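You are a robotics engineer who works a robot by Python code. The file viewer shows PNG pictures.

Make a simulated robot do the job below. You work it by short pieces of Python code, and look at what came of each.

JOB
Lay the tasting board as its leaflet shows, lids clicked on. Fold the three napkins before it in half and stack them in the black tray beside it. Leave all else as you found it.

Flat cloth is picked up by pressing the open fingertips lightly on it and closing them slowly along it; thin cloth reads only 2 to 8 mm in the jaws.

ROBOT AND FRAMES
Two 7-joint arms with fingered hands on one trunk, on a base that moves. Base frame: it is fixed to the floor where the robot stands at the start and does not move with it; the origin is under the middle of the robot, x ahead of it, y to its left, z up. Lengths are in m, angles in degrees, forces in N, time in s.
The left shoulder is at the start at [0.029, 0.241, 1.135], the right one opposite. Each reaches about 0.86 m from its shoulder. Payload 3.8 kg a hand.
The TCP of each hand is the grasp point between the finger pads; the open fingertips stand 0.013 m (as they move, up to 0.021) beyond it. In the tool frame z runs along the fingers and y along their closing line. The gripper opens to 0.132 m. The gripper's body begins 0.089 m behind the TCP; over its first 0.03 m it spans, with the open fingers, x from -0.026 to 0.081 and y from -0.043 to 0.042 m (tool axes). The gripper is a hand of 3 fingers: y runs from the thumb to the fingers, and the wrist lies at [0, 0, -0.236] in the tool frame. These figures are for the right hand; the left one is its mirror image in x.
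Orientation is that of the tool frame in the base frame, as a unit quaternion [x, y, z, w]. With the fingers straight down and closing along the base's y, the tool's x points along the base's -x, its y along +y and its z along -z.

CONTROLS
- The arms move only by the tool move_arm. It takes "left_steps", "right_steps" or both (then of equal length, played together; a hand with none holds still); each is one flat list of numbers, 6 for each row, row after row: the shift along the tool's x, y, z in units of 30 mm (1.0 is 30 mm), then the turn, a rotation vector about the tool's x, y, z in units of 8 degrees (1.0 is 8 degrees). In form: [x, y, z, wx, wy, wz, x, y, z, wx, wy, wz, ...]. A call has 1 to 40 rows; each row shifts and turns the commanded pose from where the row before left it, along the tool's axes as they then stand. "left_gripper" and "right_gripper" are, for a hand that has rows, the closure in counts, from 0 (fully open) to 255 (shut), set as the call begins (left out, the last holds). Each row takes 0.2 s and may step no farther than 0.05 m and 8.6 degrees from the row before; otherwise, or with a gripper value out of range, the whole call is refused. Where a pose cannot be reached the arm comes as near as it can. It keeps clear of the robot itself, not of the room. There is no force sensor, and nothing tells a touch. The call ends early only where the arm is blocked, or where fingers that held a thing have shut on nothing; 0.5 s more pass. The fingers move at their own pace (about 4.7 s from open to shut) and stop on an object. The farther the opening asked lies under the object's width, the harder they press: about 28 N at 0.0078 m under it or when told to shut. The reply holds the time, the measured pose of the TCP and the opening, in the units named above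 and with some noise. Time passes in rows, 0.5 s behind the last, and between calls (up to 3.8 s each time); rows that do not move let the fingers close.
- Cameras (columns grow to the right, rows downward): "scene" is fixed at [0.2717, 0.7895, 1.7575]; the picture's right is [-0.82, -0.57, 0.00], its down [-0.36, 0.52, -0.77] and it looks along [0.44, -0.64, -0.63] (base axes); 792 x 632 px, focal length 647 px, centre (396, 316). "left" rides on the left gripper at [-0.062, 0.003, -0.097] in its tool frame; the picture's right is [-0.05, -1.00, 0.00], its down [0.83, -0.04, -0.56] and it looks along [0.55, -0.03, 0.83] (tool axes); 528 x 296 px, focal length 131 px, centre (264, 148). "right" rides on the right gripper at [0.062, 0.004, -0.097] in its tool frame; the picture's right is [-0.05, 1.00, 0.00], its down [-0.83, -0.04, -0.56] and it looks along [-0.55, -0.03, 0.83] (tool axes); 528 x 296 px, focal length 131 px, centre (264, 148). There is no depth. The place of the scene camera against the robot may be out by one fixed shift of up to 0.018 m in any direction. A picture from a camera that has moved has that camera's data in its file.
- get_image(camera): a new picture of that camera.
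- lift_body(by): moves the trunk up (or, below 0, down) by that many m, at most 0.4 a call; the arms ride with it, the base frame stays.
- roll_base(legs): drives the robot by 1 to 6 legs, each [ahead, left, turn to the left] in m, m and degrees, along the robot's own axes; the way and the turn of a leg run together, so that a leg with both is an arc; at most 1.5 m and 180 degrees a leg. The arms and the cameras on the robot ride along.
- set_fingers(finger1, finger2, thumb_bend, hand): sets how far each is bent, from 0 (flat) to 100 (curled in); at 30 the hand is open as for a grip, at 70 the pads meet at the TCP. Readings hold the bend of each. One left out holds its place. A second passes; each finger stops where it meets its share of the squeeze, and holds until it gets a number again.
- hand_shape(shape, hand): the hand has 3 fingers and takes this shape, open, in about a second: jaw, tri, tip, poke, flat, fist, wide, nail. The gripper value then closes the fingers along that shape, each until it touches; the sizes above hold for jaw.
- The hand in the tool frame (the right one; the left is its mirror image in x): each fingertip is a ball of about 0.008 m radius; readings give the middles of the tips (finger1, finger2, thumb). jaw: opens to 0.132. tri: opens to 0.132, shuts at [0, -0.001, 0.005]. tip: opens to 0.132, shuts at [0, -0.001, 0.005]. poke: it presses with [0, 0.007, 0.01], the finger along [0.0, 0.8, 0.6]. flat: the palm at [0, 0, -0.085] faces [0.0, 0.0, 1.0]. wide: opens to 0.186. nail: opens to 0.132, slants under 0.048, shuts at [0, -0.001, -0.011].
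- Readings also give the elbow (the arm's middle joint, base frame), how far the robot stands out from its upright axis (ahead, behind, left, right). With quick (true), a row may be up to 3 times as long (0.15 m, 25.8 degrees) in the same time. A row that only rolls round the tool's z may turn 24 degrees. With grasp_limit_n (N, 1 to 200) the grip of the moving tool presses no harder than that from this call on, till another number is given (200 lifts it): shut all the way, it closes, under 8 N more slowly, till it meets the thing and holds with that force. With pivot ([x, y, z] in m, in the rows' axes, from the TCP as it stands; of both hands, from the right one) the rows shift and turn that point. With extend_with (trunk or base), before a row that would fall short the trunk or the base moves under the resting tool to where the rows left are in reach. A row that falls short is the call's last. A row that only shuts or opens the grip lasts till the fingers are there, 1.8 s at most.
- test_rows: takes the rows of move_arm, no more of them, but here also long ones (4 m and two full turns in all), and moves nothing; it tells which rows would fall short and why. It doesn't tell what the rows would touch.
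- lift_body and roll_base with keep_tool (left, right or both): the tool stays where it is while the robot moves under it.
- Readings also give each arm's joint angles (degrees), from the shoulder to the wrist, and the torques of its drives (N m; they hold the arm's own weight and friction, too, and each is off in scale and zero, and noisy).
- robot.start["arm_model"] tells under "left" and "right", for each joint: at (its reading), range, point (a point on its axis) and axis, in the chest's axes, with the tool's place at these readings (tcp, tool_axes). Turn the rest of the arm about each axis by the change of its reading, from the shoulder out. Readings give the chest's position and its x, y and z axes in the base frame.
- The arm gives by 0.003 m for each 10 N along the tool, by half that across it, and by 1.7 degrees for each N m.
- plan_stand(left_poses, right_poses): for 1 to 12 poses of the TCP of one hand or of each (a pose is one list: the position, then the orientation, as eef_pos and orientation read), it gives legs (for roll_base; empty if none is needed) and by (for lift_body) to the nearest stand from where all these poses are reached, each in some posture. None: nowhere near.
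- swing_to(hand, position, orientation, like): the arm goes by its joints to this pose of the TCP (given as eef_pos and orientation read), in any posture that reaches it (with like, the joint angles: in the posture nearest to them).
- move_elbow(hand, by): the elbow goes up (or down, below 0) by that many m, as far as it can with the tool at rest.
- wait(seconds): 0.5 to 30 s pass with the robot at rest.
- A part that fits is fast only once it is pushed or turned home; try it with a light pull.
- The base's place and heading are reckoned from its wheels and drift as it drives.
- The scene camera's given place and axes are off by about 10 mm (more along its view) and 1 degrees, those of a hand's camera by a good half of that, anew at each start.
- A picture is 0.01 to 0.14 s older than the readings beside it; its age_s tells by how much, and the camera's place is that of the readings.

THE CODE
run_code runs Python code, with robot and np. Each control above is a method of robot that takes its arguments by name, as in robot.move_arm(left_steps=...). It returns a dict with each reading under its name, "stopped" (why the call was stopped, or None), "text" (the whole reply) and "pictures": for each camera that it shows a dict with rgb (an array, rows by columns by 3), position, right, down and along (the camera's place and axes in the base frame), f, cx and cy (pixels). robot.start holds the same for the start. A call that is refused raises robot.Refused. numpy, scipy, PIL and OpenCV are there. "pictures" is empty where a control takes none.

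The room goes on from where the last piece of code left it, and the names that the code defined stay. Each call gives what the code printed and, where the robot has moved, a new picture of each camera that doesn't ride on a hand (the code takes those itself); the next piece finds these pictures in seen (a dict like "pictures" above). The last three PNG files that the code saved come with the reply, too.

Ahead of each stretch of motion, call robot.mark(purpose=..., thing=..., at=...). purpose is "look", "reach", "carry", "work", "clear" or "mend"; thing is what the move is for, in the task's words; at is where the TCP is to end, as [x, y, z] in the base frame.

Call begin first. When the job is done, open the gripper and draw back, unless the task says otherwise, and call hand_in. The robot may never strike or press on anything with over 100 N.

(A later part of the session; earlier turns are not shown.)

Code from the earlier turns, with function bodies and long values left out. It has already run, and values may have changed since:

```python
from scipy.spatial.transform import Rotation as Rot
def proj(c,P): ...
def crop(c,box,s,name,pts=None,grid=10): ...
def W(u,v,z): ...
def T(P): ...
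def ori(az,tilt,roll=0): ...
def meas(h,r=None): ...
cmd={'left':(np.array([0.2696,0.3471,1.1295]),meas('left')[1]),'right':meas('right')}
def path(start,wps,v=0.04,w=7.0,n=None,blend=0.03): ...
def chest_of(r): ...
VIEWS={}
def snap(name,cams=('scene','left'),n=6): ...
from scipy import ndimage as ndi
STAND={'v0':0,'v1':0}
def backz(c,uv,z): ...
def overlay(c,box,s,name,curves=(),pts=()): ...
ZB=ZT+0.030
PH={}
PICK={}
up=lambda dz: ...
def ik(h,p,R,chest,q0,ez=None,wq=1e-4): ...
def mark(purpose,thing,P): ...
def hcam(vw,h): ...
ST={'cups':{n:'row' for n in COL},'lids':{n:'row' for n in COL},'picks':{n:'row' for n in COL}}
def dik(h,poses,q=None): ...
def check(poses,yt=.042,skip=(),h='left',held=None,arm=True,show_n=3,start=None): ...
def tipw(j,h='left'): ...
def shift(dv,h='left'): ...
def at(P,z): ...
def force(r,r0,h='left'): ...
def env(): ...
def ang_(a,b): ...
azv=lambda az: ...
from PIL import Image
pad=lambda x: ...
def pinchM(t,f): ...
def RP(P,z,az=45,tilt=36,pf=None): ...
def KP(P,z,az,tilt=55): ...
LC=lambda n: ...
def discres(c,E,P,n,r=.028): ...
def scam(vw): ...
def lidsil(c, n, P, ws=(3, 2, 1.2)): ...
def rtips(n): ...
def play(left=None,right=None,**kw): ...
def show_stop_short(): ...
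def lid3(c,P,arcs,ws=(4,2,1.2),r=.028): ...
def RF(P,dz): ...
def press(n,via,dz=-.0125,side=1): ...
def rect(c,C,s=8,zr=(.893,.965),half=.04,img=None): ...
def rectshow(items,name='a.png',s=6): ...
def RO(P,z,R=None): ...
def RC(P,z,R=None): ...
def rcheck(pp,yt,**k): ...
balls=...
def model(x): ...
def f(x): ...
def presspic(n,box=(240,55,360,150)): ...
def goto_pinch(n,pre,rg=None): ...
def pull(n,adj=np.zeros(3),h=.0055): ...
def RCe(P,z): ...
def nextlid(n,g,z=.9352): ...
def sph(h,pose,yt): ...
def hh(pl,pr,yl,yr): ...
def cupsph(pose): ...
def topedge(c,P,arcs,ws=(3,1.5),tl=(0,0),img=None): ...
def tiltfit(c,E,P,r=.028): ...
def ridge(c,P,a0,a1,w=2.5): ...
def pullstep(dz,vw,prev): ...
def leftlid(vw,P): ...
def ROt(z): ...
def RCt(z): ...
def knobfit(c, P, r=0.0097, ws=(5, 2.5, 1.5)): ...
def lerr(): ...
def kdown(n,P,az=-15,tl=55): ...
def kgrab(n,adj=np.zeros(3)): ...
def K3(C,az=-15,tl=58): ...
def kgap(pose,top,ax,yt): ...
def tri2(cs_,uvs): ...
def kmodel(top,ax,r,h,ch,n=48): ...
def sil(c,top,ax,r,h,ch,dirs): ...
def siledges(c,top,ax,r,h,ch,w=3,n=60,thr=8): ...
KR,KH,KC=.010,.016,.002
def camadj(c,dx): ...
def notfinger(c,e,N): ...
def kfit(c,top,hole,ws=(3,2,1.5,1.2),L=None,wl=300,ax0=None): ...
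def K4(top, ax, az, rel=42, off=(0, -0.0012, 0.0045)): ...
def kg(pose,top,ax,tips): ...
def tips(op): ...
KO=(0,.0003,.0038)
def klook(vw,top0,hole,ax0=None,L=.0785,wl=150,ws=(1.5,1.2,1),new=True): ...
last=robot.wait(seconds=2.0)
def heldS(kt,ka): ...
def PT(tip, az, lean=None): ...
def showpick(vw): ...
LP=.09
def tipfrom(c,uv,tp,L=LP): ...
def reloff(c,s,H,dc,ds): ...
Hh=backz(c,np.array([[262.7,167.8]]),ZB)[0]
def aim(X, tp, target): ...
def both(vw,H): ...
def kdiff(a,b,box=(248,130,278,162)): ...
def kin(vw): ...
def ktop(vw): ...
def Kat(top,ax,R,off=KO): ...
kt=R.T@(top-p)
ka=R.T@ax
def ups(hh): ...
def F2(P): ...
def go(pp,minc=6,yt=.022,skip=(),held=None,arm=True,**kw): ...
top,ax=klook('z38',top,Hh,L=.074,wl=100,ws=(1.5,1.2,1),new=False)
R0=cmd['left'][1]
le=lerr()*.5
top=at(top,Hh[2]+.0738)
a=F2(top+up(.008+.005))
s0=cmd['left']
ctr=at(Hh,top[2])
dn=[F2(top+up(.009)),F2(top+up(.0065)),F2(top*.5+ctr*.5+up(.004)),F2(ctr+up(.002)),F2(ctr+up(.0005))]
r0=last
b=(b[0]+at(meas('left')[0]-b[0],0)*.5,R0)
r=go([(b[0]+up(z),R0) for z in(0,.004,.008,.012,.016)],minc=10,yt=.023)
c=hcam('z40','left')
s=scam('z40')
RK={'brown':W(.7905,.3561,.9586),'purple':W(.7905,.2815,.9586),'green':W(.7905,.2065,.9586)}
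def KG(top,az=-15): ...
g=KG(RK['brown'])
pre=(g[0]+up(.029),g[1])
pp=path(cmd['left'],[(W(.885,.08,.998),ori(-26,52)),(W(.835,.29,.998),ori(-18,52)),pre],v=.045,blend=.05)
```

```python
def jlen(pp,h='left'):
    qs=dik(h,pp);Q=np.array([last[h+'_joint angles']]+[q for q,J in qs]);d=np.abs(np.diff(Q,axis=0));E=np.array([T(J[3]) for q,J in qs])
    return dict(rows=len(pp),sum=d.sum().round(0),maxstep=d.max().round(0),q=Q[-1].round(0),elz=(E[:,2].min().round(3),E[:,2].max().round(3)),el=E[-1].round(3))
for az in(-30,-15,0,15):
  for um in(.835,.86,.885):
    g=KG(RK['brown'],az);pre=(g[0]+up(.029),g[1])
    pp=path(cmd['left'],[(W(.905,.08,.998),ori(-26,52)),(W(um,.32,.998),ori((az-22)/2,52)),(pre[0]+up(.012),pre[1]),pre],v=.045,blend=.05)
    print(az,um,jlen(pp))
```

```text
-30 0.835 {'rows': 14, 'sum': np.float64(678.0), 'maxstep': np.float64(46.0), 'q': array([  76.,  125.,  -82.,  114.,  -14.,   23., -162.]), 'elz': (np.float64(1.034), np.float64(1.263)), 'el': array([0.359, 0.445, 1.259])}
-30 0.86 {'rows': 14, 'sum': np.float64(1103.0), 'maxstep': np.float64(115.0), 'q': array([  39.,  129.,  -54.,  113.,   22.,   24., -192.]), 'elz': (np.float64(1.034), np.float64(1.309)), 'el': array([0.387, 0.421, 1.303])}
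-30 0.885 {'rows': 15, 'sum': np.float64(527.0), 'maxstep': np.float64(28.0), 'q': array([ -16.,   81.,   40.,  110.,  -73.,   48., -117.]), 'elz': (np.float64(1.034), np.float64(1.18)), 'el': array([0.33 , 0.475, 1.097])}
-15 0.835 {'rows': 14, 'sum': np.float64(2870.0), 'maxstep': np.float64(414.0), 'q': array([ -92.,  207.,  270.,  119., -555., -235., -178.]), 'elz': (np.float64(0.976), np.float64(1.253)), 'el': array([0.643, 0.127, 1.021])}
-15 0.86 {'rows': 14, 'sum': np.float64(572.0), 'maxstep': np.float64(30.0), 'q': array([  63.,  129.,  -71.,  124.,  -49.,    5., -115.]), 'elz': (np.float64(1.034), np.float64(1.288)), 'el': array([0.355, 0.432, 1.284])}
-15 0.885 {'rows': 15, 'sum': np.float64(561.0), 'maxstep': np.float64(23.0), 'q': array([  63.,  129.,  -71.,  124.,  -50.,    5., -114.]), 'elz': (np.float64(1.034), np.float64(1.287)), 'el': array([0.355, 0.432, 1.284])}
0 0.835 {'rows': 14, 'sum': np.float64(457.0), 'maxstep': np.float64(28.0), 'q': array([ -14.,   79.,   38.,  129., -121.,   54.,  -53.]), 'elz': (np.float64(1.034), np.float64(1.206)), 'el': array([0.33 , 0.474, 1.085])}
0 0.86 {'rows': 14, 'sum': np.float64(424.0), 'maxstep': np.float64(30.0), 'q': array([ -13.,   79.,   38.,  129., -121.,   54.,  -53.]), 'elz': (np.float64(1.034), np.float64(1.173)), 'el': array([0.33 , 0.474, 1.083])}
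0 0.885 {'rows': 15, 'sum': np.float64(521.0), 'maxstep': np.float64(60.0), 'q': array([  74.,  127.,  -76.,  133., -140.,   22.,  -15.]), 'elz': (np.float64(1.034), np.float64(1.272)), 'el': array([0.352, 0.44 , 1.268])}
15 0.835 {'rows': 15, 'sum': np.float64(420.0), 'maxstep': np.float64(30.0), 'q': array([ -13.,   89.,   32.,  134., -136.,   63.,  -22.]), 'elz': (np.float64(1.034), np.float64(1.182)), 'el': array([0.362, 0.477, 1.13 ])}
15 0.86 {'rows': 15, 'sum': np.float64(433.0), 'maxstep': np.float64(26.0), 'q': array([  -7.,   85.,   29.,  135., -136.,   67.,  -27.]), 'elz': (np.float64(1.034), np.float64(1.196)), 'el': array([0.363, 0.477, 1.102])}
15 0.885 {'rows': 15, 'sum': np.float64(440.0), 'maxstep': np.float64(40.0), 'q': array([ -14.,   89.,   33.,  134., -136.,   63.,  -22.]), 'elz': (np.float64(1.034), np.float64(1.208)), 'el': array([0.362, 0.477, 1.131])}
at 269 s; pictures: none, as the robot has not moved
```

```python
AM=robot.start['arm_model']['left']
AM=robot.start['arm_model']
def jl(pp,q0=None,h='left'):
    q0=np.array(last[h+'_joint angles']) if q0 is None else q0
    qs=dik(h,pp,q0);Q=np.array([q0]+[q for q,J in qs]);d=np.abs(np.diff(Q,axis=0));E=np.array([T(J[3]) for q,J in qs]);lo,hi=np.array(AM[h]['range']).T
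    return dict(n=len(pp),sum=int(d.sum()),mx=int(d.max()),lim=int(min((Q-lo).min(),(hi-Q).min())),q=Q[-1].round().astype(int).tolist(),ez=(round(float(E[:,2].min()),3),round(float(E[:,2].max()),3)),el=E[-1].round(2).tolist())
qn=np.array(last['left_joint angles']);ch=chest_of(last)
for ez in(None,1.0):
  q0=qn if ez is None else ik('left',*meas('left'),ch,qn,ez=ez)[0]
  for az in(-60,-45,-30):
   for um in(.84,.87):
    g=KG(RK['brown'],az);pre=(g[0]+up(.029),g[1])
    pp=path(cmd['left'],[(W(.895,.08,.998),ori((az-32*2)/3,52)),(W(um,.29,.998),ori(az*.8-6,52)),(pre[0]+up(.012),pre[1]),pre],v=.045,blend=.05)
    print(ez,az,um,jl(pp,q0))
```

```text
None -60 0.84 {'n': 14, 'sum': 513, 'mx': 15, 'lim': 12, 'q': [7, 88, 17, 85, -45, 71, -160], 'ez': (1.034, 1.124), 'el': [0.4, 0.47, 1.11]}
None -60 0.87 {'n': 14, 'sum': 507, 'mx': 15, 'lim': 11, 'q': [7, 89, 16, 85, -44, 71, -160], 'ez': (1.034, 1.121), 'el': [0.4, 0.47, 1.11]}
None -45 0.84 {'n': 14, 'sum': 533, 'mx': 18, 'lim': 21, 'q': [-9, 85, 32, 98, -54, 57, -142], 'ez': (1.034, 1.164), 'el': [0.36, 0.48, 1.11]}
None -45 0.87 {'n': 14, 'sum': 520, 'mx': 18, 'lim': 21, 'q': [-11, 86, 32, 98, -52, 56, -143], 'ez': (1.034, 1.145), 'el': [0.36, 0.48, 1.11]}
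None -30 0.84 {'n': 14, 'sum': 1986, 'mx': 164, 'lim': -173, 'q': [38, 129, -54, 113, -337, 24, 167], 'ez': (1.034, 1.319), 'el': [0.39, 0.42, 1.3]}
None -30 0.87 {'n': 14, 'sum': 504, 'mx': 24, 'lim': 21, 'q': [-14, 79, 39, 110, -74, 49, -116], 'ez': (1.034, 1.171), 'el': [0.33, 0.47, 1.09]}
1.0 -60 0.84 {'n': 14, 'sum': 440, 'mx': 11, 'lim': 17, 'q': [18, 74, 24, 86, -63, 84, -150], 'ez': (0.997, 1.044), 'el': [0.42, 0.46, 1.04]}
1.0 -60 0.87 {'n': 14, 'sum': 440, 'mx': 12, 'lim': 17, 'q': [17, 75, 24, 86, -62, 84, -150], 'ez': (0.996, 1.047), 'el': [0.41, 0.46, 1.04]}
1.0 -45 0.84 {'n': 14, 'sum': 421, 'mx': 10, 'lim': 17, 'q': [7, 71, 33, 99, -72, 73, -133], 'ez': (0.996, 1.045), 'el': [0.38, 0.46, 1.03]}
1.0 -45 0.87 {'n': 14, 'sum': 419, 'mx': 10, 'lim': 17, 'q': [7, 71, 33, 99, -71, 72, -133], 'ez': (0.996, 1.045), 'el': [0.38, 0.46, 1.03]}
1.0 -30 0.84 {'n': 14, 'sum': 390, 'mx': 9, 'lim': 17, 'q': [0, 68, 38, 111, -85, 64, -113], 'ez': (0.995, 1.047), 'el': [0.35, 0.46, 1.02]}
1.0 -30 0.87 {'n': 14, 'sum': 391, 'mx': 10, 'lim': 17, 'q': [0, 69, 38, 111, -84, 64, -113], 'ez': (0.995, 1.047), 'el': [0.35, 0.46, 1.02]}
at 269 s; pictures: none, as the robot has not moved
```

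```python
AZ=-35
g=KG(RK['brown'],AZ);pre=(g[0]+up(.031),g[1])
mark('reach','brown pick',g[0])
last=robot.move_elbow(hand='left',by=-.035);print(last['stopped'],T(last['left_elbow']))
def toRack(n):
    g=KG(RK[n],AZ);pre=(g[0]+up(.031),g[1]);v=T(RK[n])[1]
    return path(cmd['left'],[(W(.89,max(.08,T(cmd['left'][0])[1]+.04),.999),ori(-33,52)),(W(.835,v-.045,.999),ori(AZ,52)),(pre[0]+up(.012),pre[1]),pre],v=.045,blend=.05)
pp=toRack('brown');print(jl(pp))
go(pp,minc=6,yt=.023)
top,ax=klook('b0',RK['brown'],None,ax0=up(1.),ws=(3,2,1.5,1.2))
```

```text
None [0.6739 0.2072 0.9978]
{'n': 14, 'sum': 397, 'mx': 9, 'lim': 17, 'q': [4, 68, 38, 107, -81, 68, -119], 'ez': (0.993, 1.039), 'el': [0.36, 0.46, 1.01]}
  pred q [   4.   68.   38.  107.  -81.   68. -119.] elbow [0.359 0.459 1.014]
  clear 14 rows [(9, 'knoborange', 1), (10, 'stickorange', 1), (11, 'knobbrown', 14), (17, 'stickbrown', 14)]
t 273.3 stopped: None
left uvz [0.7884 0.3578 0.9836] err mm [0.6 0.3 0.7] deg 0.49 open 0.029 bend [61.0, 61.0, 61.0] 
   q [6.3, 65.6, 38.2, 107.6, -83.0, 71.4, -119.4] elbow [0.365 0.454 0.999]
b0 top [0.7888 0.3602 0.9706] 0.28 49 axis [0. 0. 1.] centre in tool [18.1  2.  12.6] axis in tool [-0.79  0.01 -0.61]
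 tips [[-0.0121, 0.0226, 0.0059], [0.0121, 0.0235, 0.006], [-0.0001, -0.0239, 0.004]] [(17.1, 19.1), (3.6, -0.1), (12.6, 10.5)]
at 273 s; pictures: scene, a.png
```

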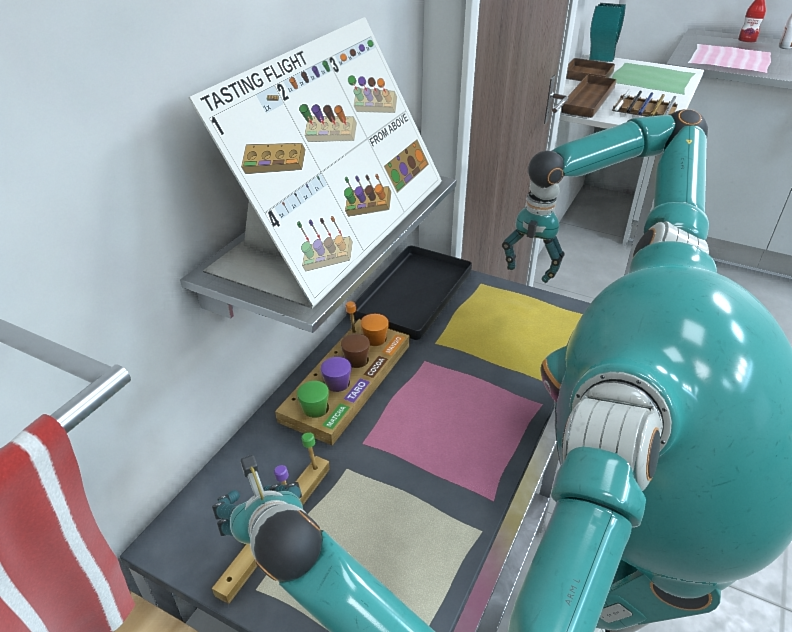

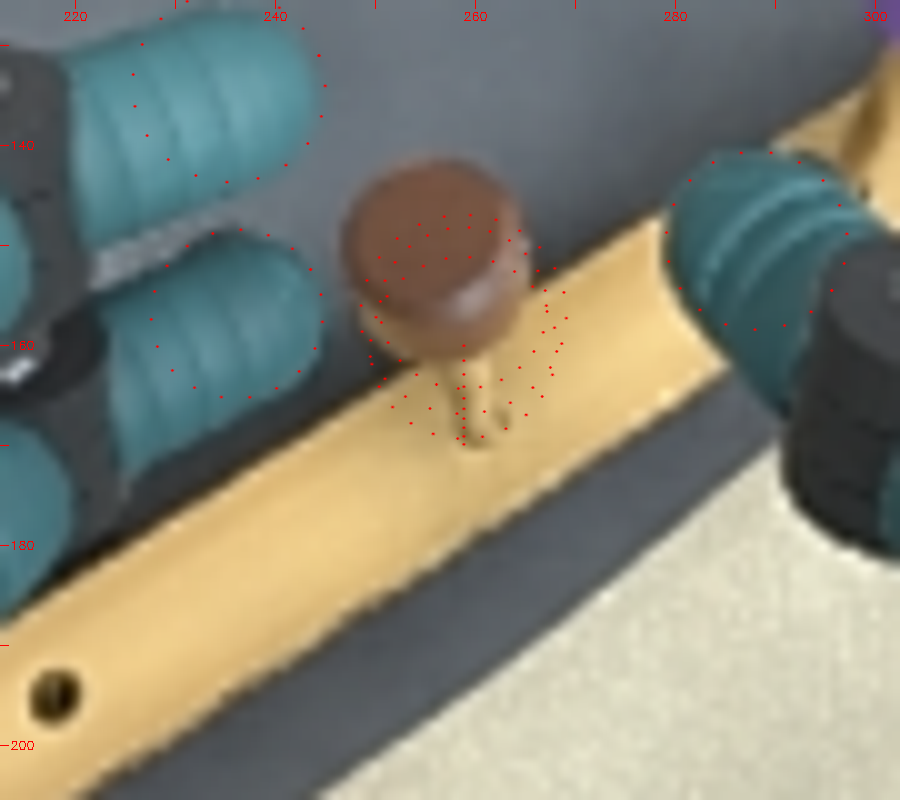

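```python
def kinit(c,n,P,z,win=16):
    uv=proj(c,P-up(.008));x0,y0=int(uv[0])-win,int(uv[1])-win;im=c['rgb'][y0:y0+2*win,x0:x0+2*win].astype(float);r_,g_,b_=im[...,0],im[...,1],im[...,2]
    m={'brown':(r_>g_*1.25)&(r_>b_*1.25),'orange':(r_>g_*1.4),'purple':(b_>g_*1.35)&(r_>g_*1.1),'green':(g_>r_*1.3)&(g_>b_*1.3)}[n]
    lab,k=ndi.label(m);m=lab==(1+np.argmax(ndi.sum(m,lab,range(1,k+1))));yy,xx=np.nonzero(ndi.binary_fill_holes(m))
    return backz(c,np.array([[xx.mean()+x0,yy.mean()+y0]]),z-.008)[0]+up(.008)
c=hcam('b0','left')
hb=backz(c,np.array([[260.7,167.6],[218,195.2]]),.880);print(T(hb))
t0=kinit(c,'brown',RK['brown'],.9586);print(T(t0))
top,ax=klook('b0',t0,hb[0],L=.0785,wl=50,ws=(1.5,1.2,1),new=False)
s=scam('z40');overlay(s,(225,490,280,550),14,'b.png',kmodel(at(PICK['brown'],.9595),up(1.),KR,KH,KC,24))
```

```text
[[0.7917 0.3548 0.88  ]
 [0.7915 0.4314 0.88  ]]
[0.7998 0.3575 0.9586]
b0 top [0.8007 0.357  0.9573] 0.14 87 axis [0.115 0.028 0.993] centre in tool [21.9  5.3 29.4] axis in tool [-0.83  0.09 -0.54]
 tips [[-0.0121, 0.0226, 0.0059], [0.0121, 0.0235, 0.006], [-0.0001, -0.0239, 0.004]] [(26.2, 33.8), (11.2, 13.6), (24.4, 20.4)]
at 273 s; pictures: a.png, b.png
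```

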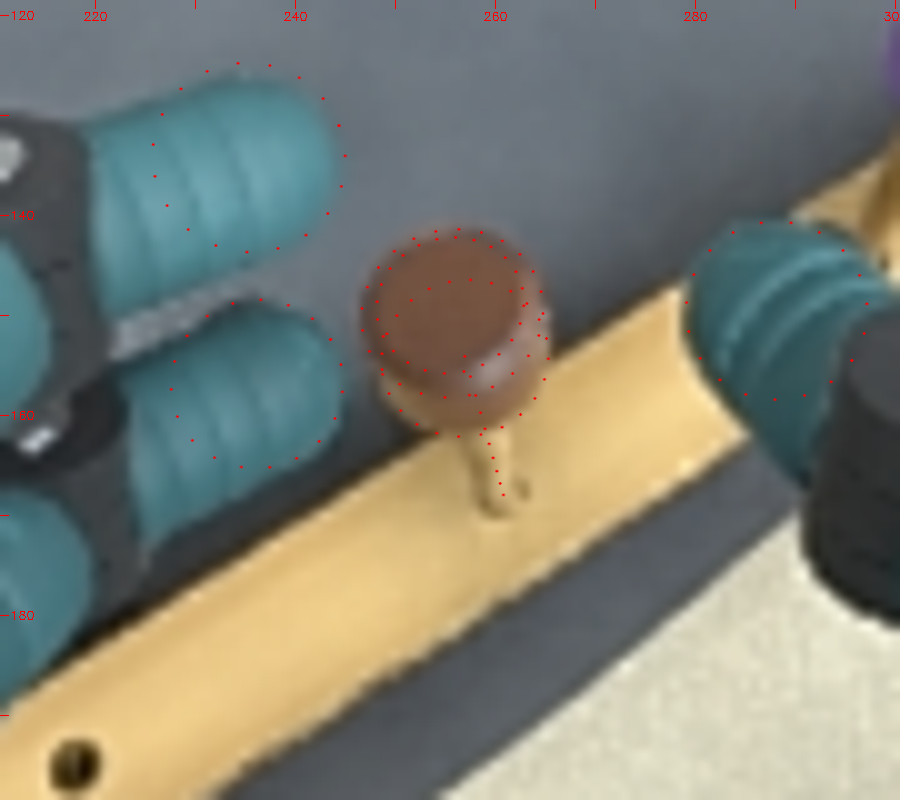

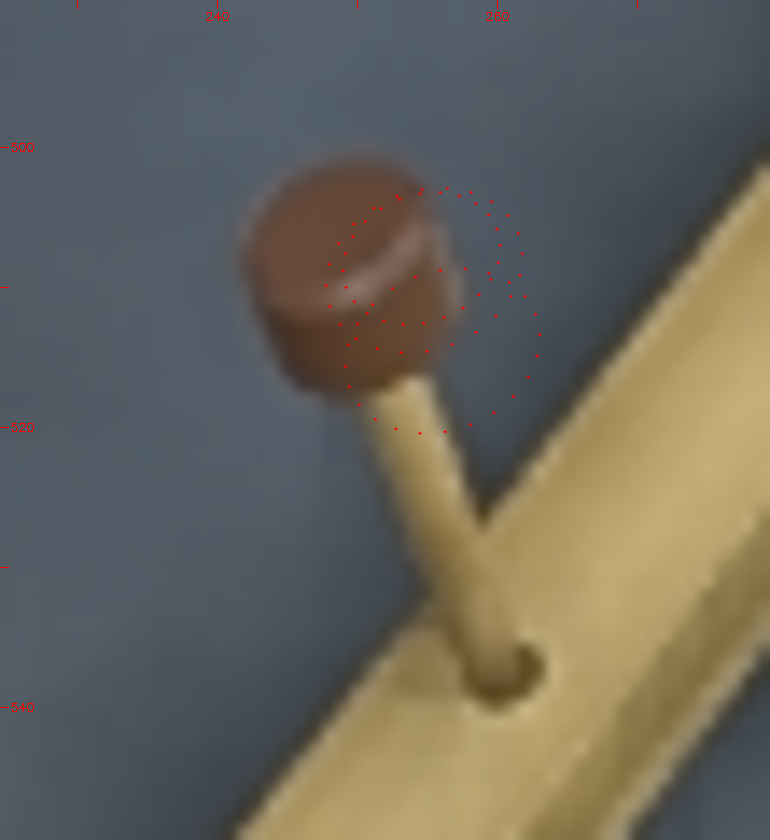

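```python
def kdesc(n,top,ax,hole,az=None):
    g=K4(top,ax,AZ if az is None else az,52,KO);le=lerr()*.5;g=(g[0]-le,g[1])
    pp=path(cmd['left'],[(g[0]+ax*.022,g[1]),g],n=5,blend=.008)
    ops=[.029,.026,.023,.023,.023];gp=[min(a for a,b in kg((q[0]+le,q[1]),top,ax,tips(o))) for q,o in zip(pp,ops)];print('gaps',np.round(gp,1));assert min(gp)>1.5
    go(pp,minc=6,yt=.023,skip=('knob'+n,'stick'+n),lg=211)
    return klook(n+'1',top,hole,L=.0785,wl=80,ws=(2,1.5,1.2,1))
hole=hb[0]
top,ax=kdesc('brown',top,ax,hole)
```

```text
gaps [9.4 5.9 2.6 2.3 2.7]
  pred q [  10.   68.   31.  102.  -82.   73. -118.] elbow [0.382 0.456 1.006]
  clear 5 rows [(38, 'knobpurple', 5), (41, 'towel', 3), (45, 'stickpurple', 5), (47, 'rack', 5)]
t 274.8 stopped: None
left uvz [0.7986 0.3579 0.9516] err mm [ 1.6 -0.2  1. ] deg 0.22 open 0.0235 bend [63.0, 63.0, 63.0] 
   q [9.8, 68.1, 30.7, 102.0, -81.8, 72.6, -118.5] elbow [0.384 0.457 1.007]
brown1 top [0.801  0.3572 0.9585] 0.13 85 axis [0.117 0.03  0.993] centre in tool [0.4 0.1 2.6] axis in tool [-0.79  0.   -0.61]
 tips [[-0.0118, 0.019, 0.0053], [0.012, 0.0195, 0.005], [0.0005, -0.0214, 0.0035]] [(3.3, -1.0), (2.8, -19.6), (3.5, -9.8)]
at 275 s; pictures: scene, a.png
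```

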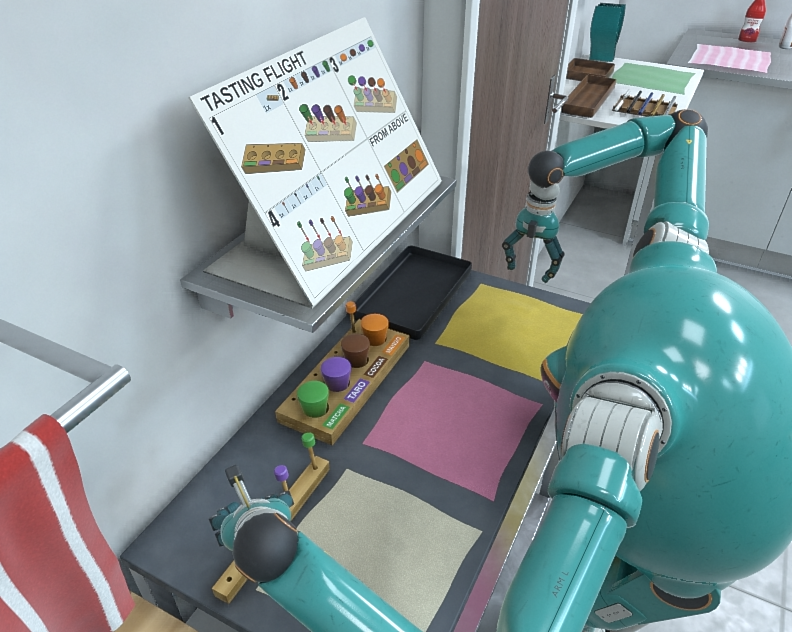

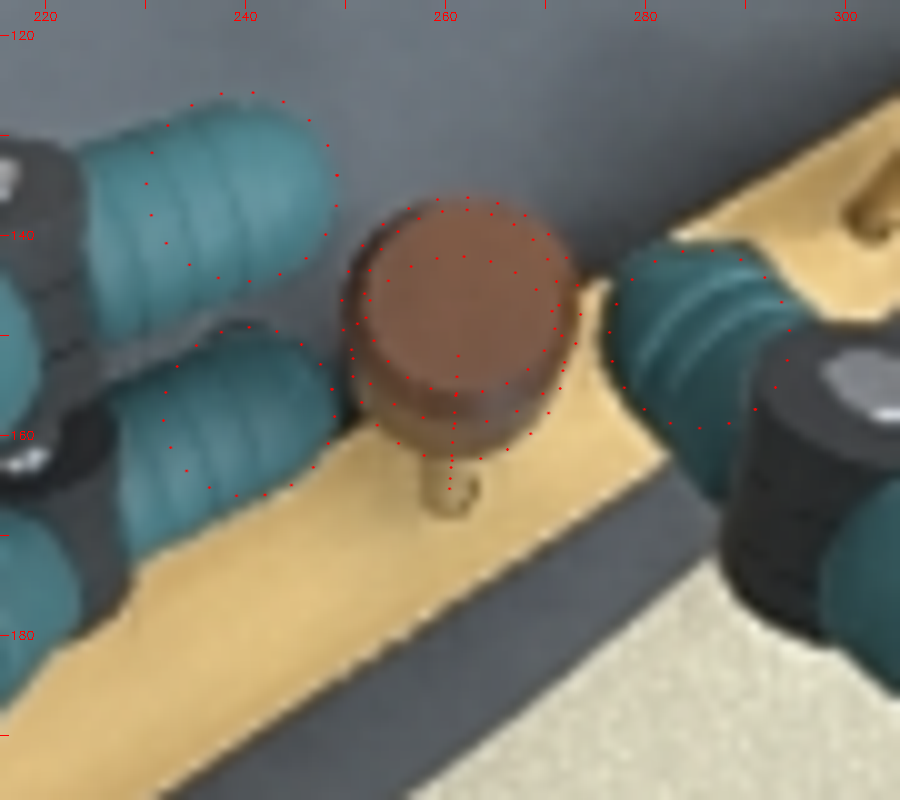

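```python
def kclose(n,top,hole,adj=np.zeros(3)):
    global kt,ka
    g=shift(cmd['left'][1]@np.array(adj));r=play([g]*4,lg=255,grasp_limit_n=5)
    top,ax=klook(n+'2',top,hole,L=.0785,wl=80);p,R=meas('left');kt=R.T@(top-p);ka=R.T@ax;cc=(kt-.009*ka)*1000
    assert .0115<r['left_opening']<.0185 and abs(cc[0])<2.2 and .5<cc[2]<4.8,(r['left_opening'],cc)
    ST['picks'][n]='hand';return top,ax
def kcarry(n,top,ax,azE=-32):
    Rl=Rot.align_vectors([up(1.)],[ax])[0].as_matrix();pv=top-ax*.083;p0,R0=cmd['left']
    def rt(f,dz): Rf=Rot.from_rotvec(Rot.from_matrix(Rl).as_rotvec()*f).as_matrix();return (pv+Rf@(p0-pv)+up(dz),Rf@R0)
    lift=[rt(.35,.001),rt(.8,.004),rt(1,.009),rt(1,.016),rt(1,.025)]
    v0=T(top)[1];vh=T(PH[n])[1];g=PT(at(PH[n],ZB+.009)+.004*azv(azE),azE)
    wp=[(rt(1,.036)),PT(W(.875,v0-.025,.915),AZ),PT(W(.917,min(.17,v0-.07),.914),azE)]+([PT(W(.917,vh+.05,.913),azE)] if vh<.05 else [])+[g]
    pp=lift+path(lift[-1],wp,v=.04,blend=.035);print(jl(pp))
    mark('carry',n+' pick',PT(at(PH[n],ZB-.016),azE)[0])
    r=go(pp,minc=7,yt=.016,held=heldS(kt,ka),skip=('rack',));print(r['left_fingertips'])
    snap(n+'3',('scene','left'),n=10);STAND[n+'3']=1;both(n+'3',PH[n])
top,ax=kclose('brown',top,hole)
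kcarry('brown',top,ax)
```

```text
t 276.6 stopped: None
left uvz [0.7984 0.3579 0.9516] err mm [ 1.4 -0.3  1. ] deg 0.22 open 0.014 bend [66.0, 65.0, 66.0] 
   q [9.8, 68.1, 30.7, 102.1, -81.8, 72.6, -118.4] elbow [0.384 0.457 1.007]
brown2 top [0.8014 0.3583 0.9587] 0.12 61 axis [0.122 0.044 0.992] centre in tool [0.2 1.3 2.3] axis in tool [-0.79  0.02 -0.62]
 tips [[-0.0121, 0.0151, 0.005], [0.012, 0.0158, 0.0051], [0.0003, -0.0148, 0.0041]] [(-1.1, -0.7), (-1.3, -19.7), (-1.9, -10.5)]
{'n': 19, 'sum': 388, 'mx': 8, 'lim': 25, 'q': [72, 43, -34, 114, -139, 77, -55], 'ez': (0.991, 1.036), 'el': [0.65, 0.29, 1.0]}
  pred q [  72.   43.  -34.  114. -139.   77.  -55.] elbow [0.645 0.288 0.999]
  clear 19 rows [(9, 'board', 19), (21, 'lidbrown', 19), (23, 'cupbrown', 19), (23, 'lidgreen', 15)]
t 280.8 stopped: None
left uvz [ 0.9126 -0.053   0.9885] err mm [ 0.2 -0.1  1.5] deg 0.39 open 0.015 bend [66.0, 65.0, 66.0] 
   q [71.0, 41.4, -32.7, 114.3, -139.4, 77.9, -56.6] elbow [0.644 0.284 0.993]
[[-0.0121, 0.0151, 0.005], [0.012, 0.0158, 0.0051], [0.0006, -0.0168, 0.0038]]
[260.6 170.4] [335.3 351.8]
at 281 s; pictures: scene, a.png
```

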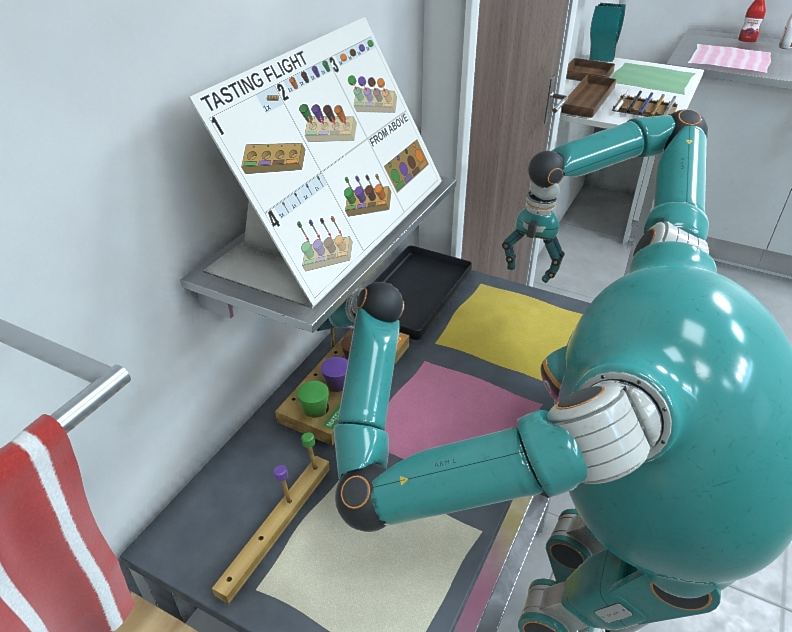

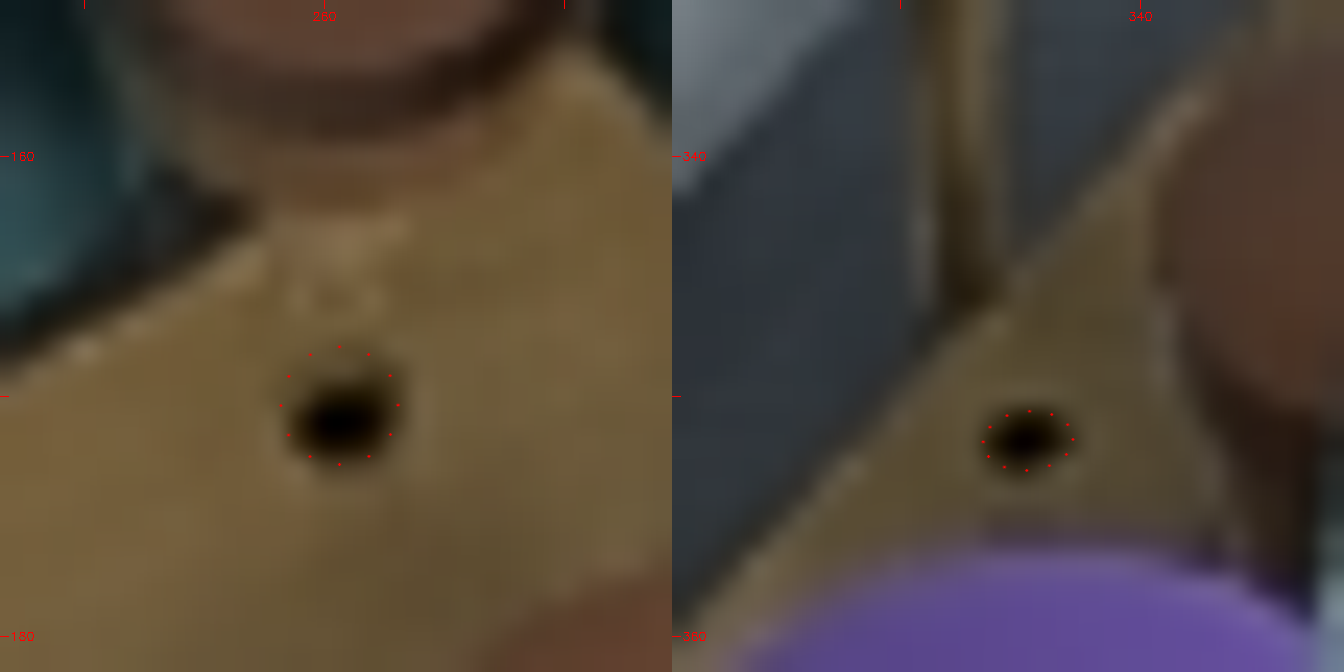

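```python
def enh(vw,H,n=30):
    ps=[robot.get_image(camera='left')['pictures']['left']['rgb'] for _ in range(n)];L=np.mean(ps,0)
    ps=[robot.get_image(camera='scene')['pictures']['scene']['rgb'] for _ in range(12)];S_=np.mean(ps,0)
    c=hcam(vw,'left');s=scam(vw);o=[]
    for im,cc,(l,t_,r_,b_) in((L,c,(10,13,10,7)),(S_,s,(11,14,9,6))):
        a,b=proj(cc,H).round().astype(int);box=(a-l,b-t_,a+r_,b+b_);w=im[box[1]:box[3],box[0]:box[2]];m=np.median(w,axis=(0,1))
        e=np.clip((im-m)*3.5+128,0,255).astype(np.uint8);o.append(crop(e,box,34,'a.png',grid=2))
    Image.fromarray(np.hstack(o)).save('a.png')
    p,R=meas('left');t_,a_,e_,n_=kfit(c,p+R@kt,None,ws=(1.5,1.2,1),ax0=R@ka);X=t_-LP*(R@ka);print('model tip',proj(c,X).round(1),proj(s,X).round(1),'hole',proj(c,H).round(1),proj(s,H).round(1),'knob',(R.T@(t_-p)-kt)*1000,e_)
enh('brown3',PH['brown'])
```

```text
model tip [260.6 166.5] [334.1 346.8] hole [260.6 170.4] [335.3 351.8] knob [ 0.2195 -0.3772  0.0014] 0.1
at 281 s; pictures: a.png
```

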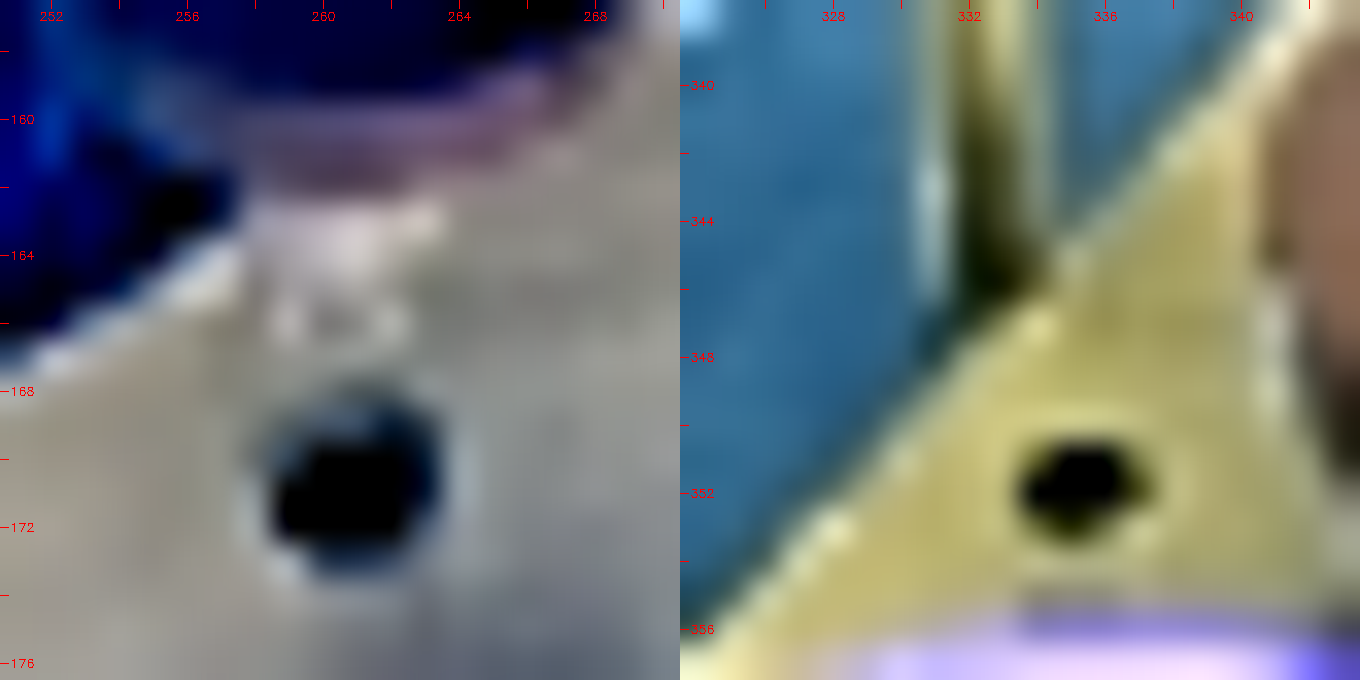

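```python
def kaim(n,vw,tc,hc,ts=None,hs=None,dz=.002,fwd=.0):
    global ka,kt,Hh
    c=hcam(vw,'left');s=scam(vw);p,R=meas('left');tp,a_,e_,n_=kfit(c,p+R@kt,None,ws=(1.5,1.2,1),ax0=R@ka);kt=R.T@(tp-p)
    X=tipfrom(c,tc,tp,.0892);Hh=backz(c,np.array([hc]),ZB)[0];print('hand cam',(T(X-Hh)*1000).round(1),T((tp-X)/.0892).round(3))
    if ts is not None: d,e=reloff(c,s,PH[n],np.array(tc)-hc,np.array(ts)-hs);print('both',(T(d)*1000).round(1),e)
    ka=R.T@(tp-X)/.0892;g=aim(X,tp,Hh+up(dz)+fwd*azv(-32));return g
g=kaim('brown','brown3',(260.4,164.1),(260.8,170.7),(332.9,345.2),(335.2,351.8),fwd=.001)
go(path(cmd['left'],[g],n=3),minc=10,yt=.016)
snap('brown4',('scene','left'),n=4);STAND['brown4']=1;enh('brown4',PH['brown'])
```

```text
hand cam [ 7.2 -3.5 11.2] [-0.038  0.012  0.999]
both [ 6.9 -3.5 12.1] [ 0.05  0.03 -0.08 -0.01]
  pred q [  71.   41.  -33.  114. -138.   79.  -56.] elbow [0.644 0.283 0.991]
  clear 3 rows [(28, 'lidbrown', 3), (34, 'shelf', 1), (36, 'cupbrown', 3), (40, 'knoborange', 1)]
t 281.8 stopped: None
left uvz [ 0.9091 -0.0505  0.9793] err mm [-0.1  0.4  1.3] deg 0.44 open 0.015 bend [66.0, 65.0, 66.0] 
   q [70.8, 41.6, -32.9, 114.0, -138.0, 78.7, -56.7] elbow [0.643 0.285 0.992]
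model tip [260.5 164.6] [335.5 350.9] hole [260.4 164.6] [335.3 351.8] knob [-0.7064 -0.1755 -1.7232] 0.12
at 282 s; pictures: scene, a.png
```

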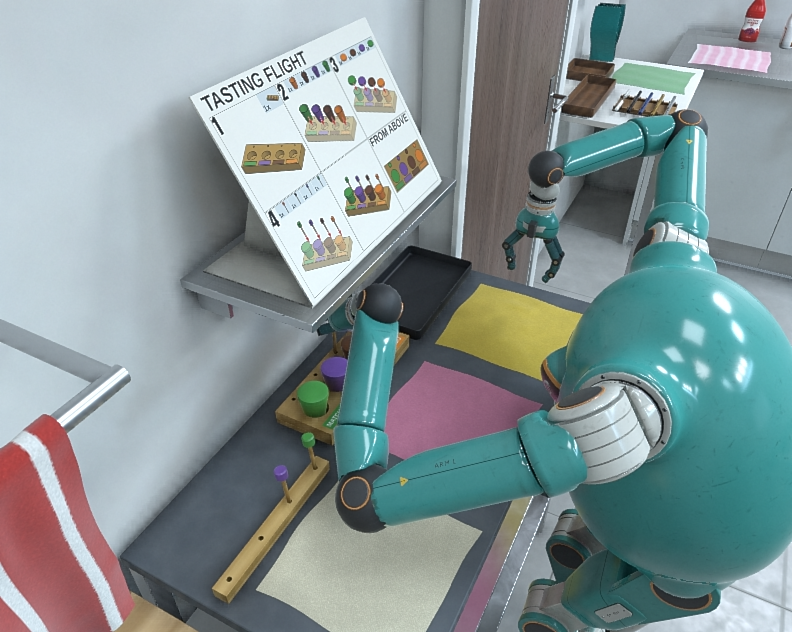

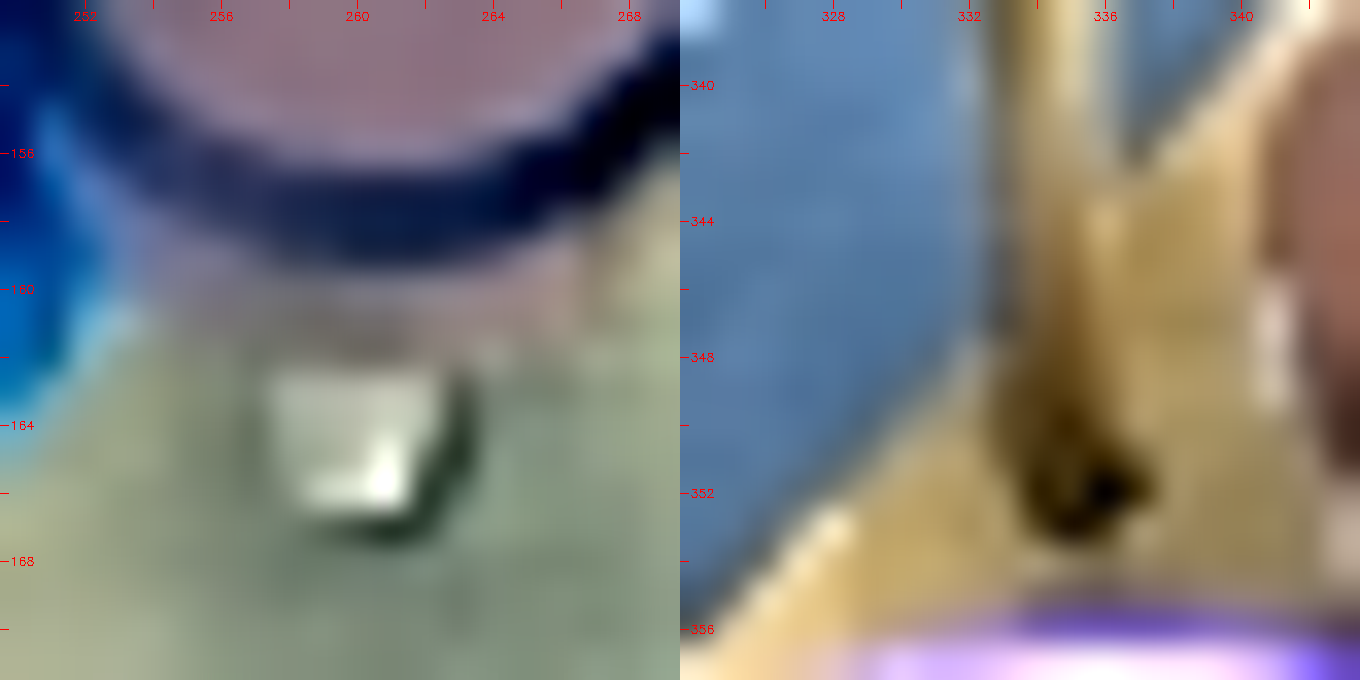

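```python
def kinsert(n,dy=0.,df=0.):
    global kt
    R0=cmd['left'][1];b=shift(dy*R0[:,1]+df*azv(-32));p,R=meas('left');h0=(p+R@kt-Hh)[2]-.0892;print('tip height',h0)
    mark('work',n+' pick',b[0]-up(h0+.0155));r0=last
    pp=[(b[0]-up((h0+.0035)*f),R0) for f in(.25,.6,1)];r=play(pp);F=force(r,r0)
    vw=n+'5';snap(vw,('left',),n=8);STAND[vw]=1;k_=kin(vw);print(r['left_fingertips'],F,k_,kt*1000,lerr())
    p,R=meas('left');h1=(p+R@kt-Hh)[2]-.0892;print('tip height',h1)
    if h1>-.0015 or F[2]>2.5 or np.linalg.norm((k_[0]-kt*1000)-((k_[0]-kt*1000)@[.555,0,.832])*np.array([.555,0,.832]))>1.0: print('CHECK');enh(vw,PH[n]) if 'scene' in VIEWS[vw] else None;return False
    b=cmd['left'];dz=(b[0]+R0@kt-Hh)[2]-.0735
    r=go([(b[0]-up(dz*f),R0) for f in(.3,.65,.9,1)],minc=6,yt=.016);print(r['left_fingertips'],force(r,r0))
    p,R=meas('left');top,ax=klook(n+'6',p+R@kt,Hh,L=None);print('top-hole',(T(top-Hh)*1000).round(1));return True
ok=kinsert('brown',dy=-.0007)
```

```text
tip height 0.0018388616384115708
t 282.9 stopped: None
left uvz [ 0.9087 -0.0513  0.9741] err mm [-0.1  0.1  1.4] deg 0.44 open 0.015 bend [66.0, 65.0, 66.0] 
   q [70.3, 41.4, -33.3, 114.0, -138.6, 78.1, -56.6] elbow [0.642 0.284 0.989]
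[[-0.0121, 0.0151, 0.005], [0.012, 0.0158, 0.0051], [0.0006, -0.0168, 0.0038]] [ 0.7 -0.2  0.7] (array([-7.2,  0.9, -4.4]), np.float64(0.02)) [-6.6487  1.0931 -3.2486] [-0.0001  0.0001  0.0014]
tip height -0.0033611383615884116
  pred q [  69.   41.  -34.  114. -140.   77.  -56.] elbow [0.638 0.285 0.983]
  clear 4 rows [(16, 'lidbrown', 4), (24, 'cupbrown', 4), (29, 'lidpurple', 4), (35, 'lidorange', 4)]
t 283.9 stopped: None
left uvz [ 0.9089 -0.0518  0.9632] err mm [ 0.2 -0.3  1.4] deg 0.44 open 0.015 bend [66.0, 65.0, 66.0] 
   q [68.7, 40.6, -33.2, 113.8, -140.0, 77.5, -57.3] elbow [0.638 0.283 0.98 ]
[[-0.0121, 0.0151, 0.005], [0.012, 0.0158, 0.0051], [0.0006, -0.0168, 0.0038]] [0.9 0.5 0.7]
brown6 top [ 0.9106 -0.0517  0.9707] 0.09 44 axis [ 0.001 -0.016  1.   ] centre in tool [0.3 1.1 2. ] axis in tool [-0.77  0.   -0.64]
 tips [[-0.0121, 0.0151, 0.005], [0.012, 0.0158, 0.0051], [0.0006, -0.0168, 0.0038]] [(-0.6, -1.3), (-1.1, -20.0), (-0.1, -10.4)]
top-hole [ 0.  -1.2 75.3]
at 284 s; pictures: scene, a.png
```

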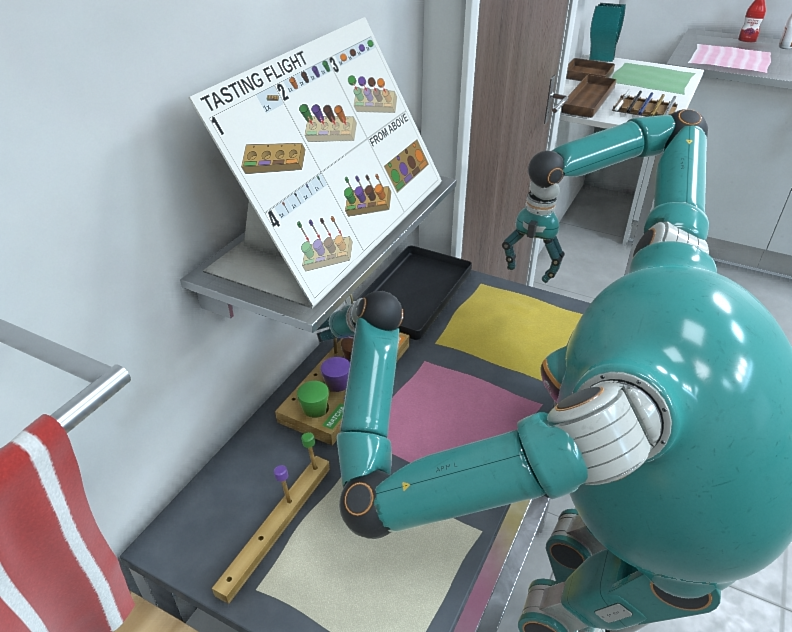

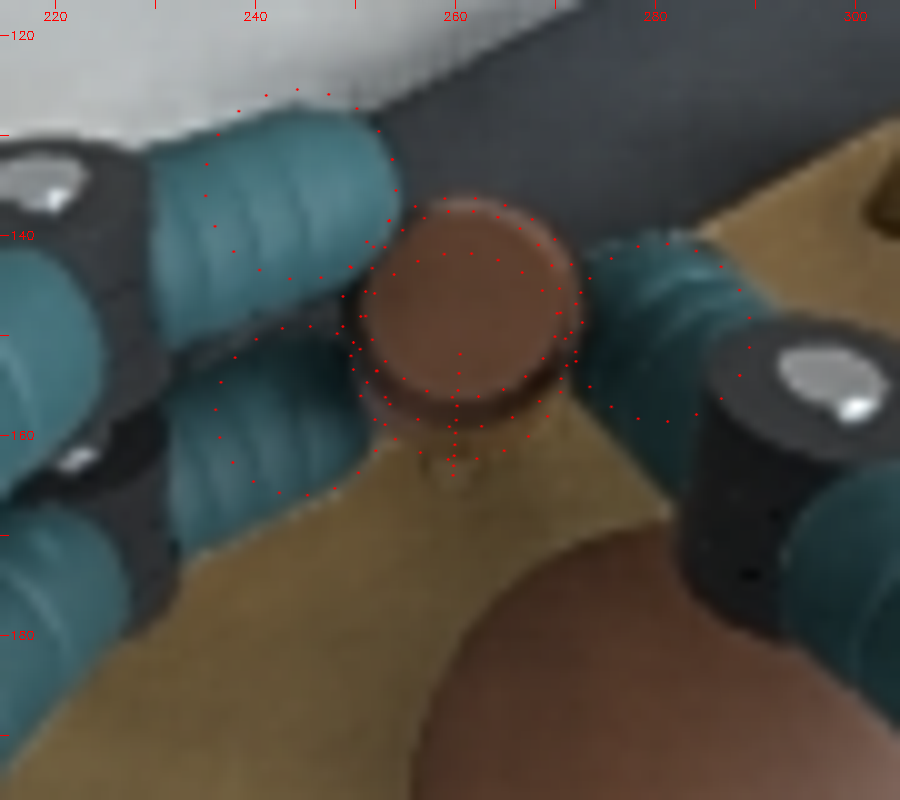

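```python
def krelease(n):
    p,R=meas('left');vw=n+'6';top=ktop(vw);d=top-Hh
    g=shift(-at(d,0)*.8-up(d[2]-.0735));r0=last;r=play([g]*2);print(force(r,r0),r['left_fingertips'])
    ST['picks'][n]='in';mark('clear',n+' pick',g[0]+up(.034))
    pp=[g,g,g]+[(g[0]+up(z),g[1]) for z in(.005,.014,.025,.034)]
    go(pp,minc=5,yt=.023,skip=('knob'+n,'stick'+n),lg=195)
    vw=n+'7';snap(vw,('scene','left'),n=8);STAND[vw]=1;c=hcam(vw,'left');t0=kinit(c,n,Hh+up(.0738),Hh[2]+.0738,win=13)
    top,ax=klook(vw,t0,Hh,L=.074,wl=20,new=False);print('top-hole',(T(top-Hh)*1000).round(1),np.degrees(np.arccos(ax[2])).round(1))
krelease('brown')
```

```text
t 284.4 stopped: None
left uvz [ 0.9086 -0.0505  0.9609] err mm [-0.2  0.1  1.1] deg 0.51 open 0.015 bend [66.0, 65.0, 66.0] 
   q [68.4, 40.7, -33.2, 114.0, -140.1, 77.3, -57.3] elbow [0.636 0.285 0.979]
[ 0.9 -1.2 -0.6] [[-0.0121, 0.0151, 0.005], [0.012, 0.0158, 0.0051], [0.0006, -0.0168, 0.0038]]
  pred q [  72.   41.  -31.  114. -137.   81.  -57.] elbow [0.649 0.28  0.997]
  clear 7 rows [(14, 'lidbrown', 1), (19, 'shelf', 7), (23, 'cupbrown', 1), (28, 'lidpurple', 1)]
t 287.0 stopped: None
left uvz [ 0.9082 -0.0508  0.9955] err mm [-0.6 -0.2  1.7] deg 0.51 open 0.0302 bend [61.0, 61.0, 61.0] 
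   q [72.4, 41.4, -31.7, 114.2, -136.7, 80.7, -56.8] elbow [0.649 0.282 0.999]
brown7 top [ 0.9128 -0.0604  0.9563] 0.21 59 axis [ 0.036 -0.16   0.986] centre in tool [31.7 -5.3 37. ] axis in tool [-0.83 -0.1  -0.55]
 tips [[-0.0118, 0.0228, 0.0057], [0.0119, 0.0229, 0.0053], [0.0001, -0.0243, 0.0038]] [(40.6, 41.3), (26.7, 21.8), (30.5, 37.3)]
top-hole [ 2.2 -9.9 60.8] 9.5
at 287 s; pictures: scene, a.png
```

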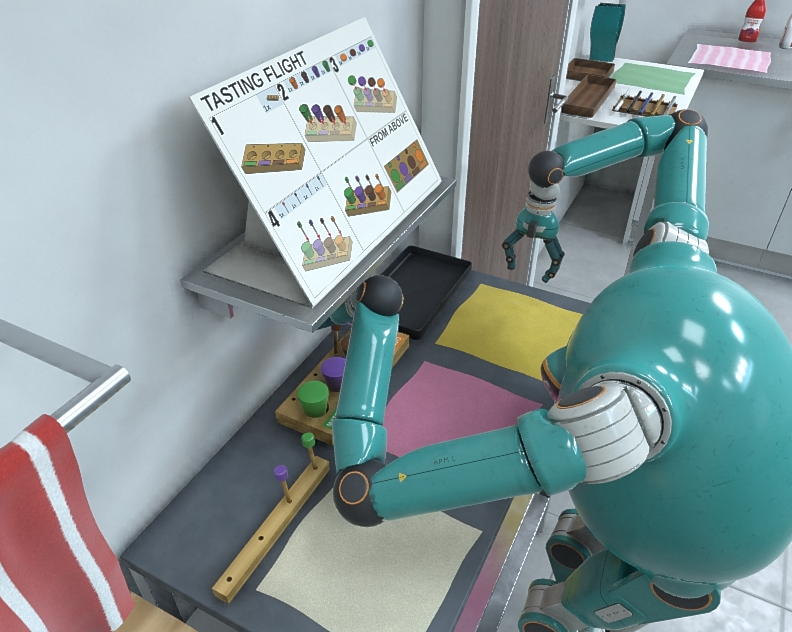

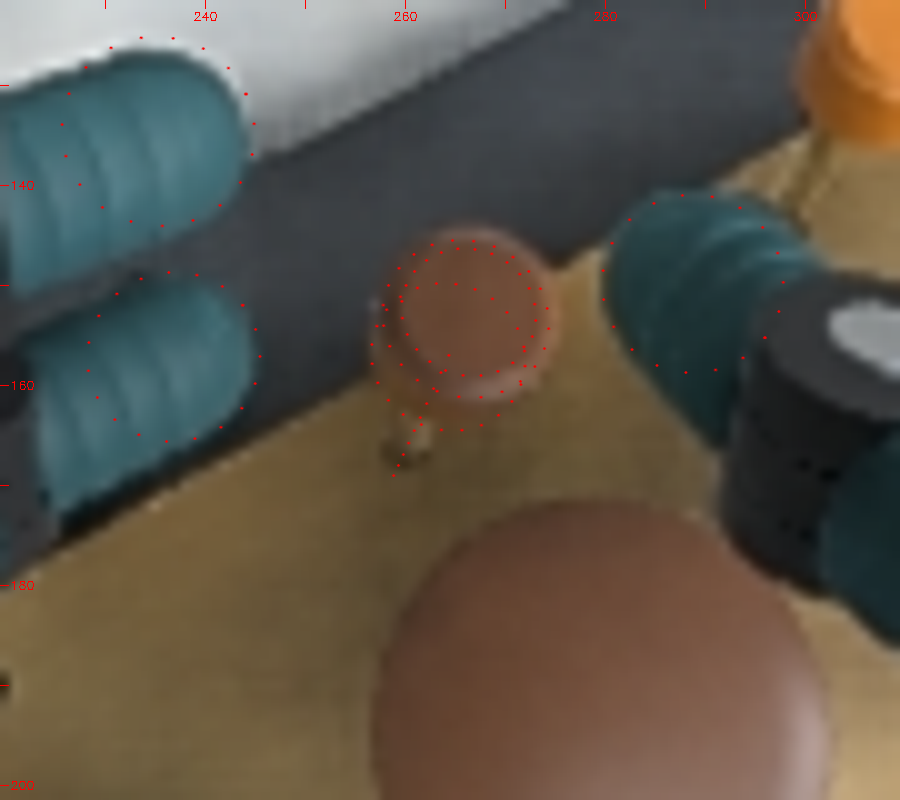

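```python
c=hcam('brown7','left');top,ax=klook('brown7',backz(c,np.array([[266.8,152.6]]),.9690)[0],Hh,L=None,ws=(.8,.8,.8),new=False);print((T(top-Hh)*1000).round(1),np.degrees(np.arccos(ax[2])))
Image.open('a.png').save('b.png')
def kgo(n):
    pp=toRack(n);print(jl(pp));mark('reach',n+' pick',KG(RK[n],AZ)[0])
    go(pp,minc=6,yt=.023)
    vw=n+'0';snap(vw,('left',),n=8);STAND[vw]=1;c=hcam(vw,'left');t0=kinit(c,n,RK[n],.958)
    hole=at(RK[n],.880)+W(.0012,-.0013,0)
    top,ax=klook(vw,t0,hole,L=.0785,wl=50,ws=(1.5,1.2,1),new=False);print('hole px',proj(c,hole));return top,ax,hole
# the two picks left lean forward in the rack: wait above where the scene camera sees them
s=scam('brown7')
RK0=dict(RK)
for n in('purple','green'):
    t0=kinit(s,n,PICK[n],.9585,win=12);print(n,T(t0).round(4));RK[n]=at(t0,.9586)-W(.002,-.001,0)
```

```text
brown7 top [ 0.9107 -0.0596  0.9673] 0.08 69 axis [ 0.002 -0.125  0.992] centre in tool [24.4 -5.7 28.6] axis in tool [-0.81 -0.09 -0.59]
 tips [[-0.0118, 0.0228, 0.0057], [0.0119, 0.0229, 0.0053], [0.0001, -0.0243, 0.0038]] [(31.4, 31.0), (18.7, 12.1), (20.1, 26.8)]
[ 0.2 -9.  71.8] 7.179088263285001
purple [0.8012 0.2799 0.9585]
green [0.801  0.2045 0.9585]
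at 287 s; pictures: a.png, b.png
```

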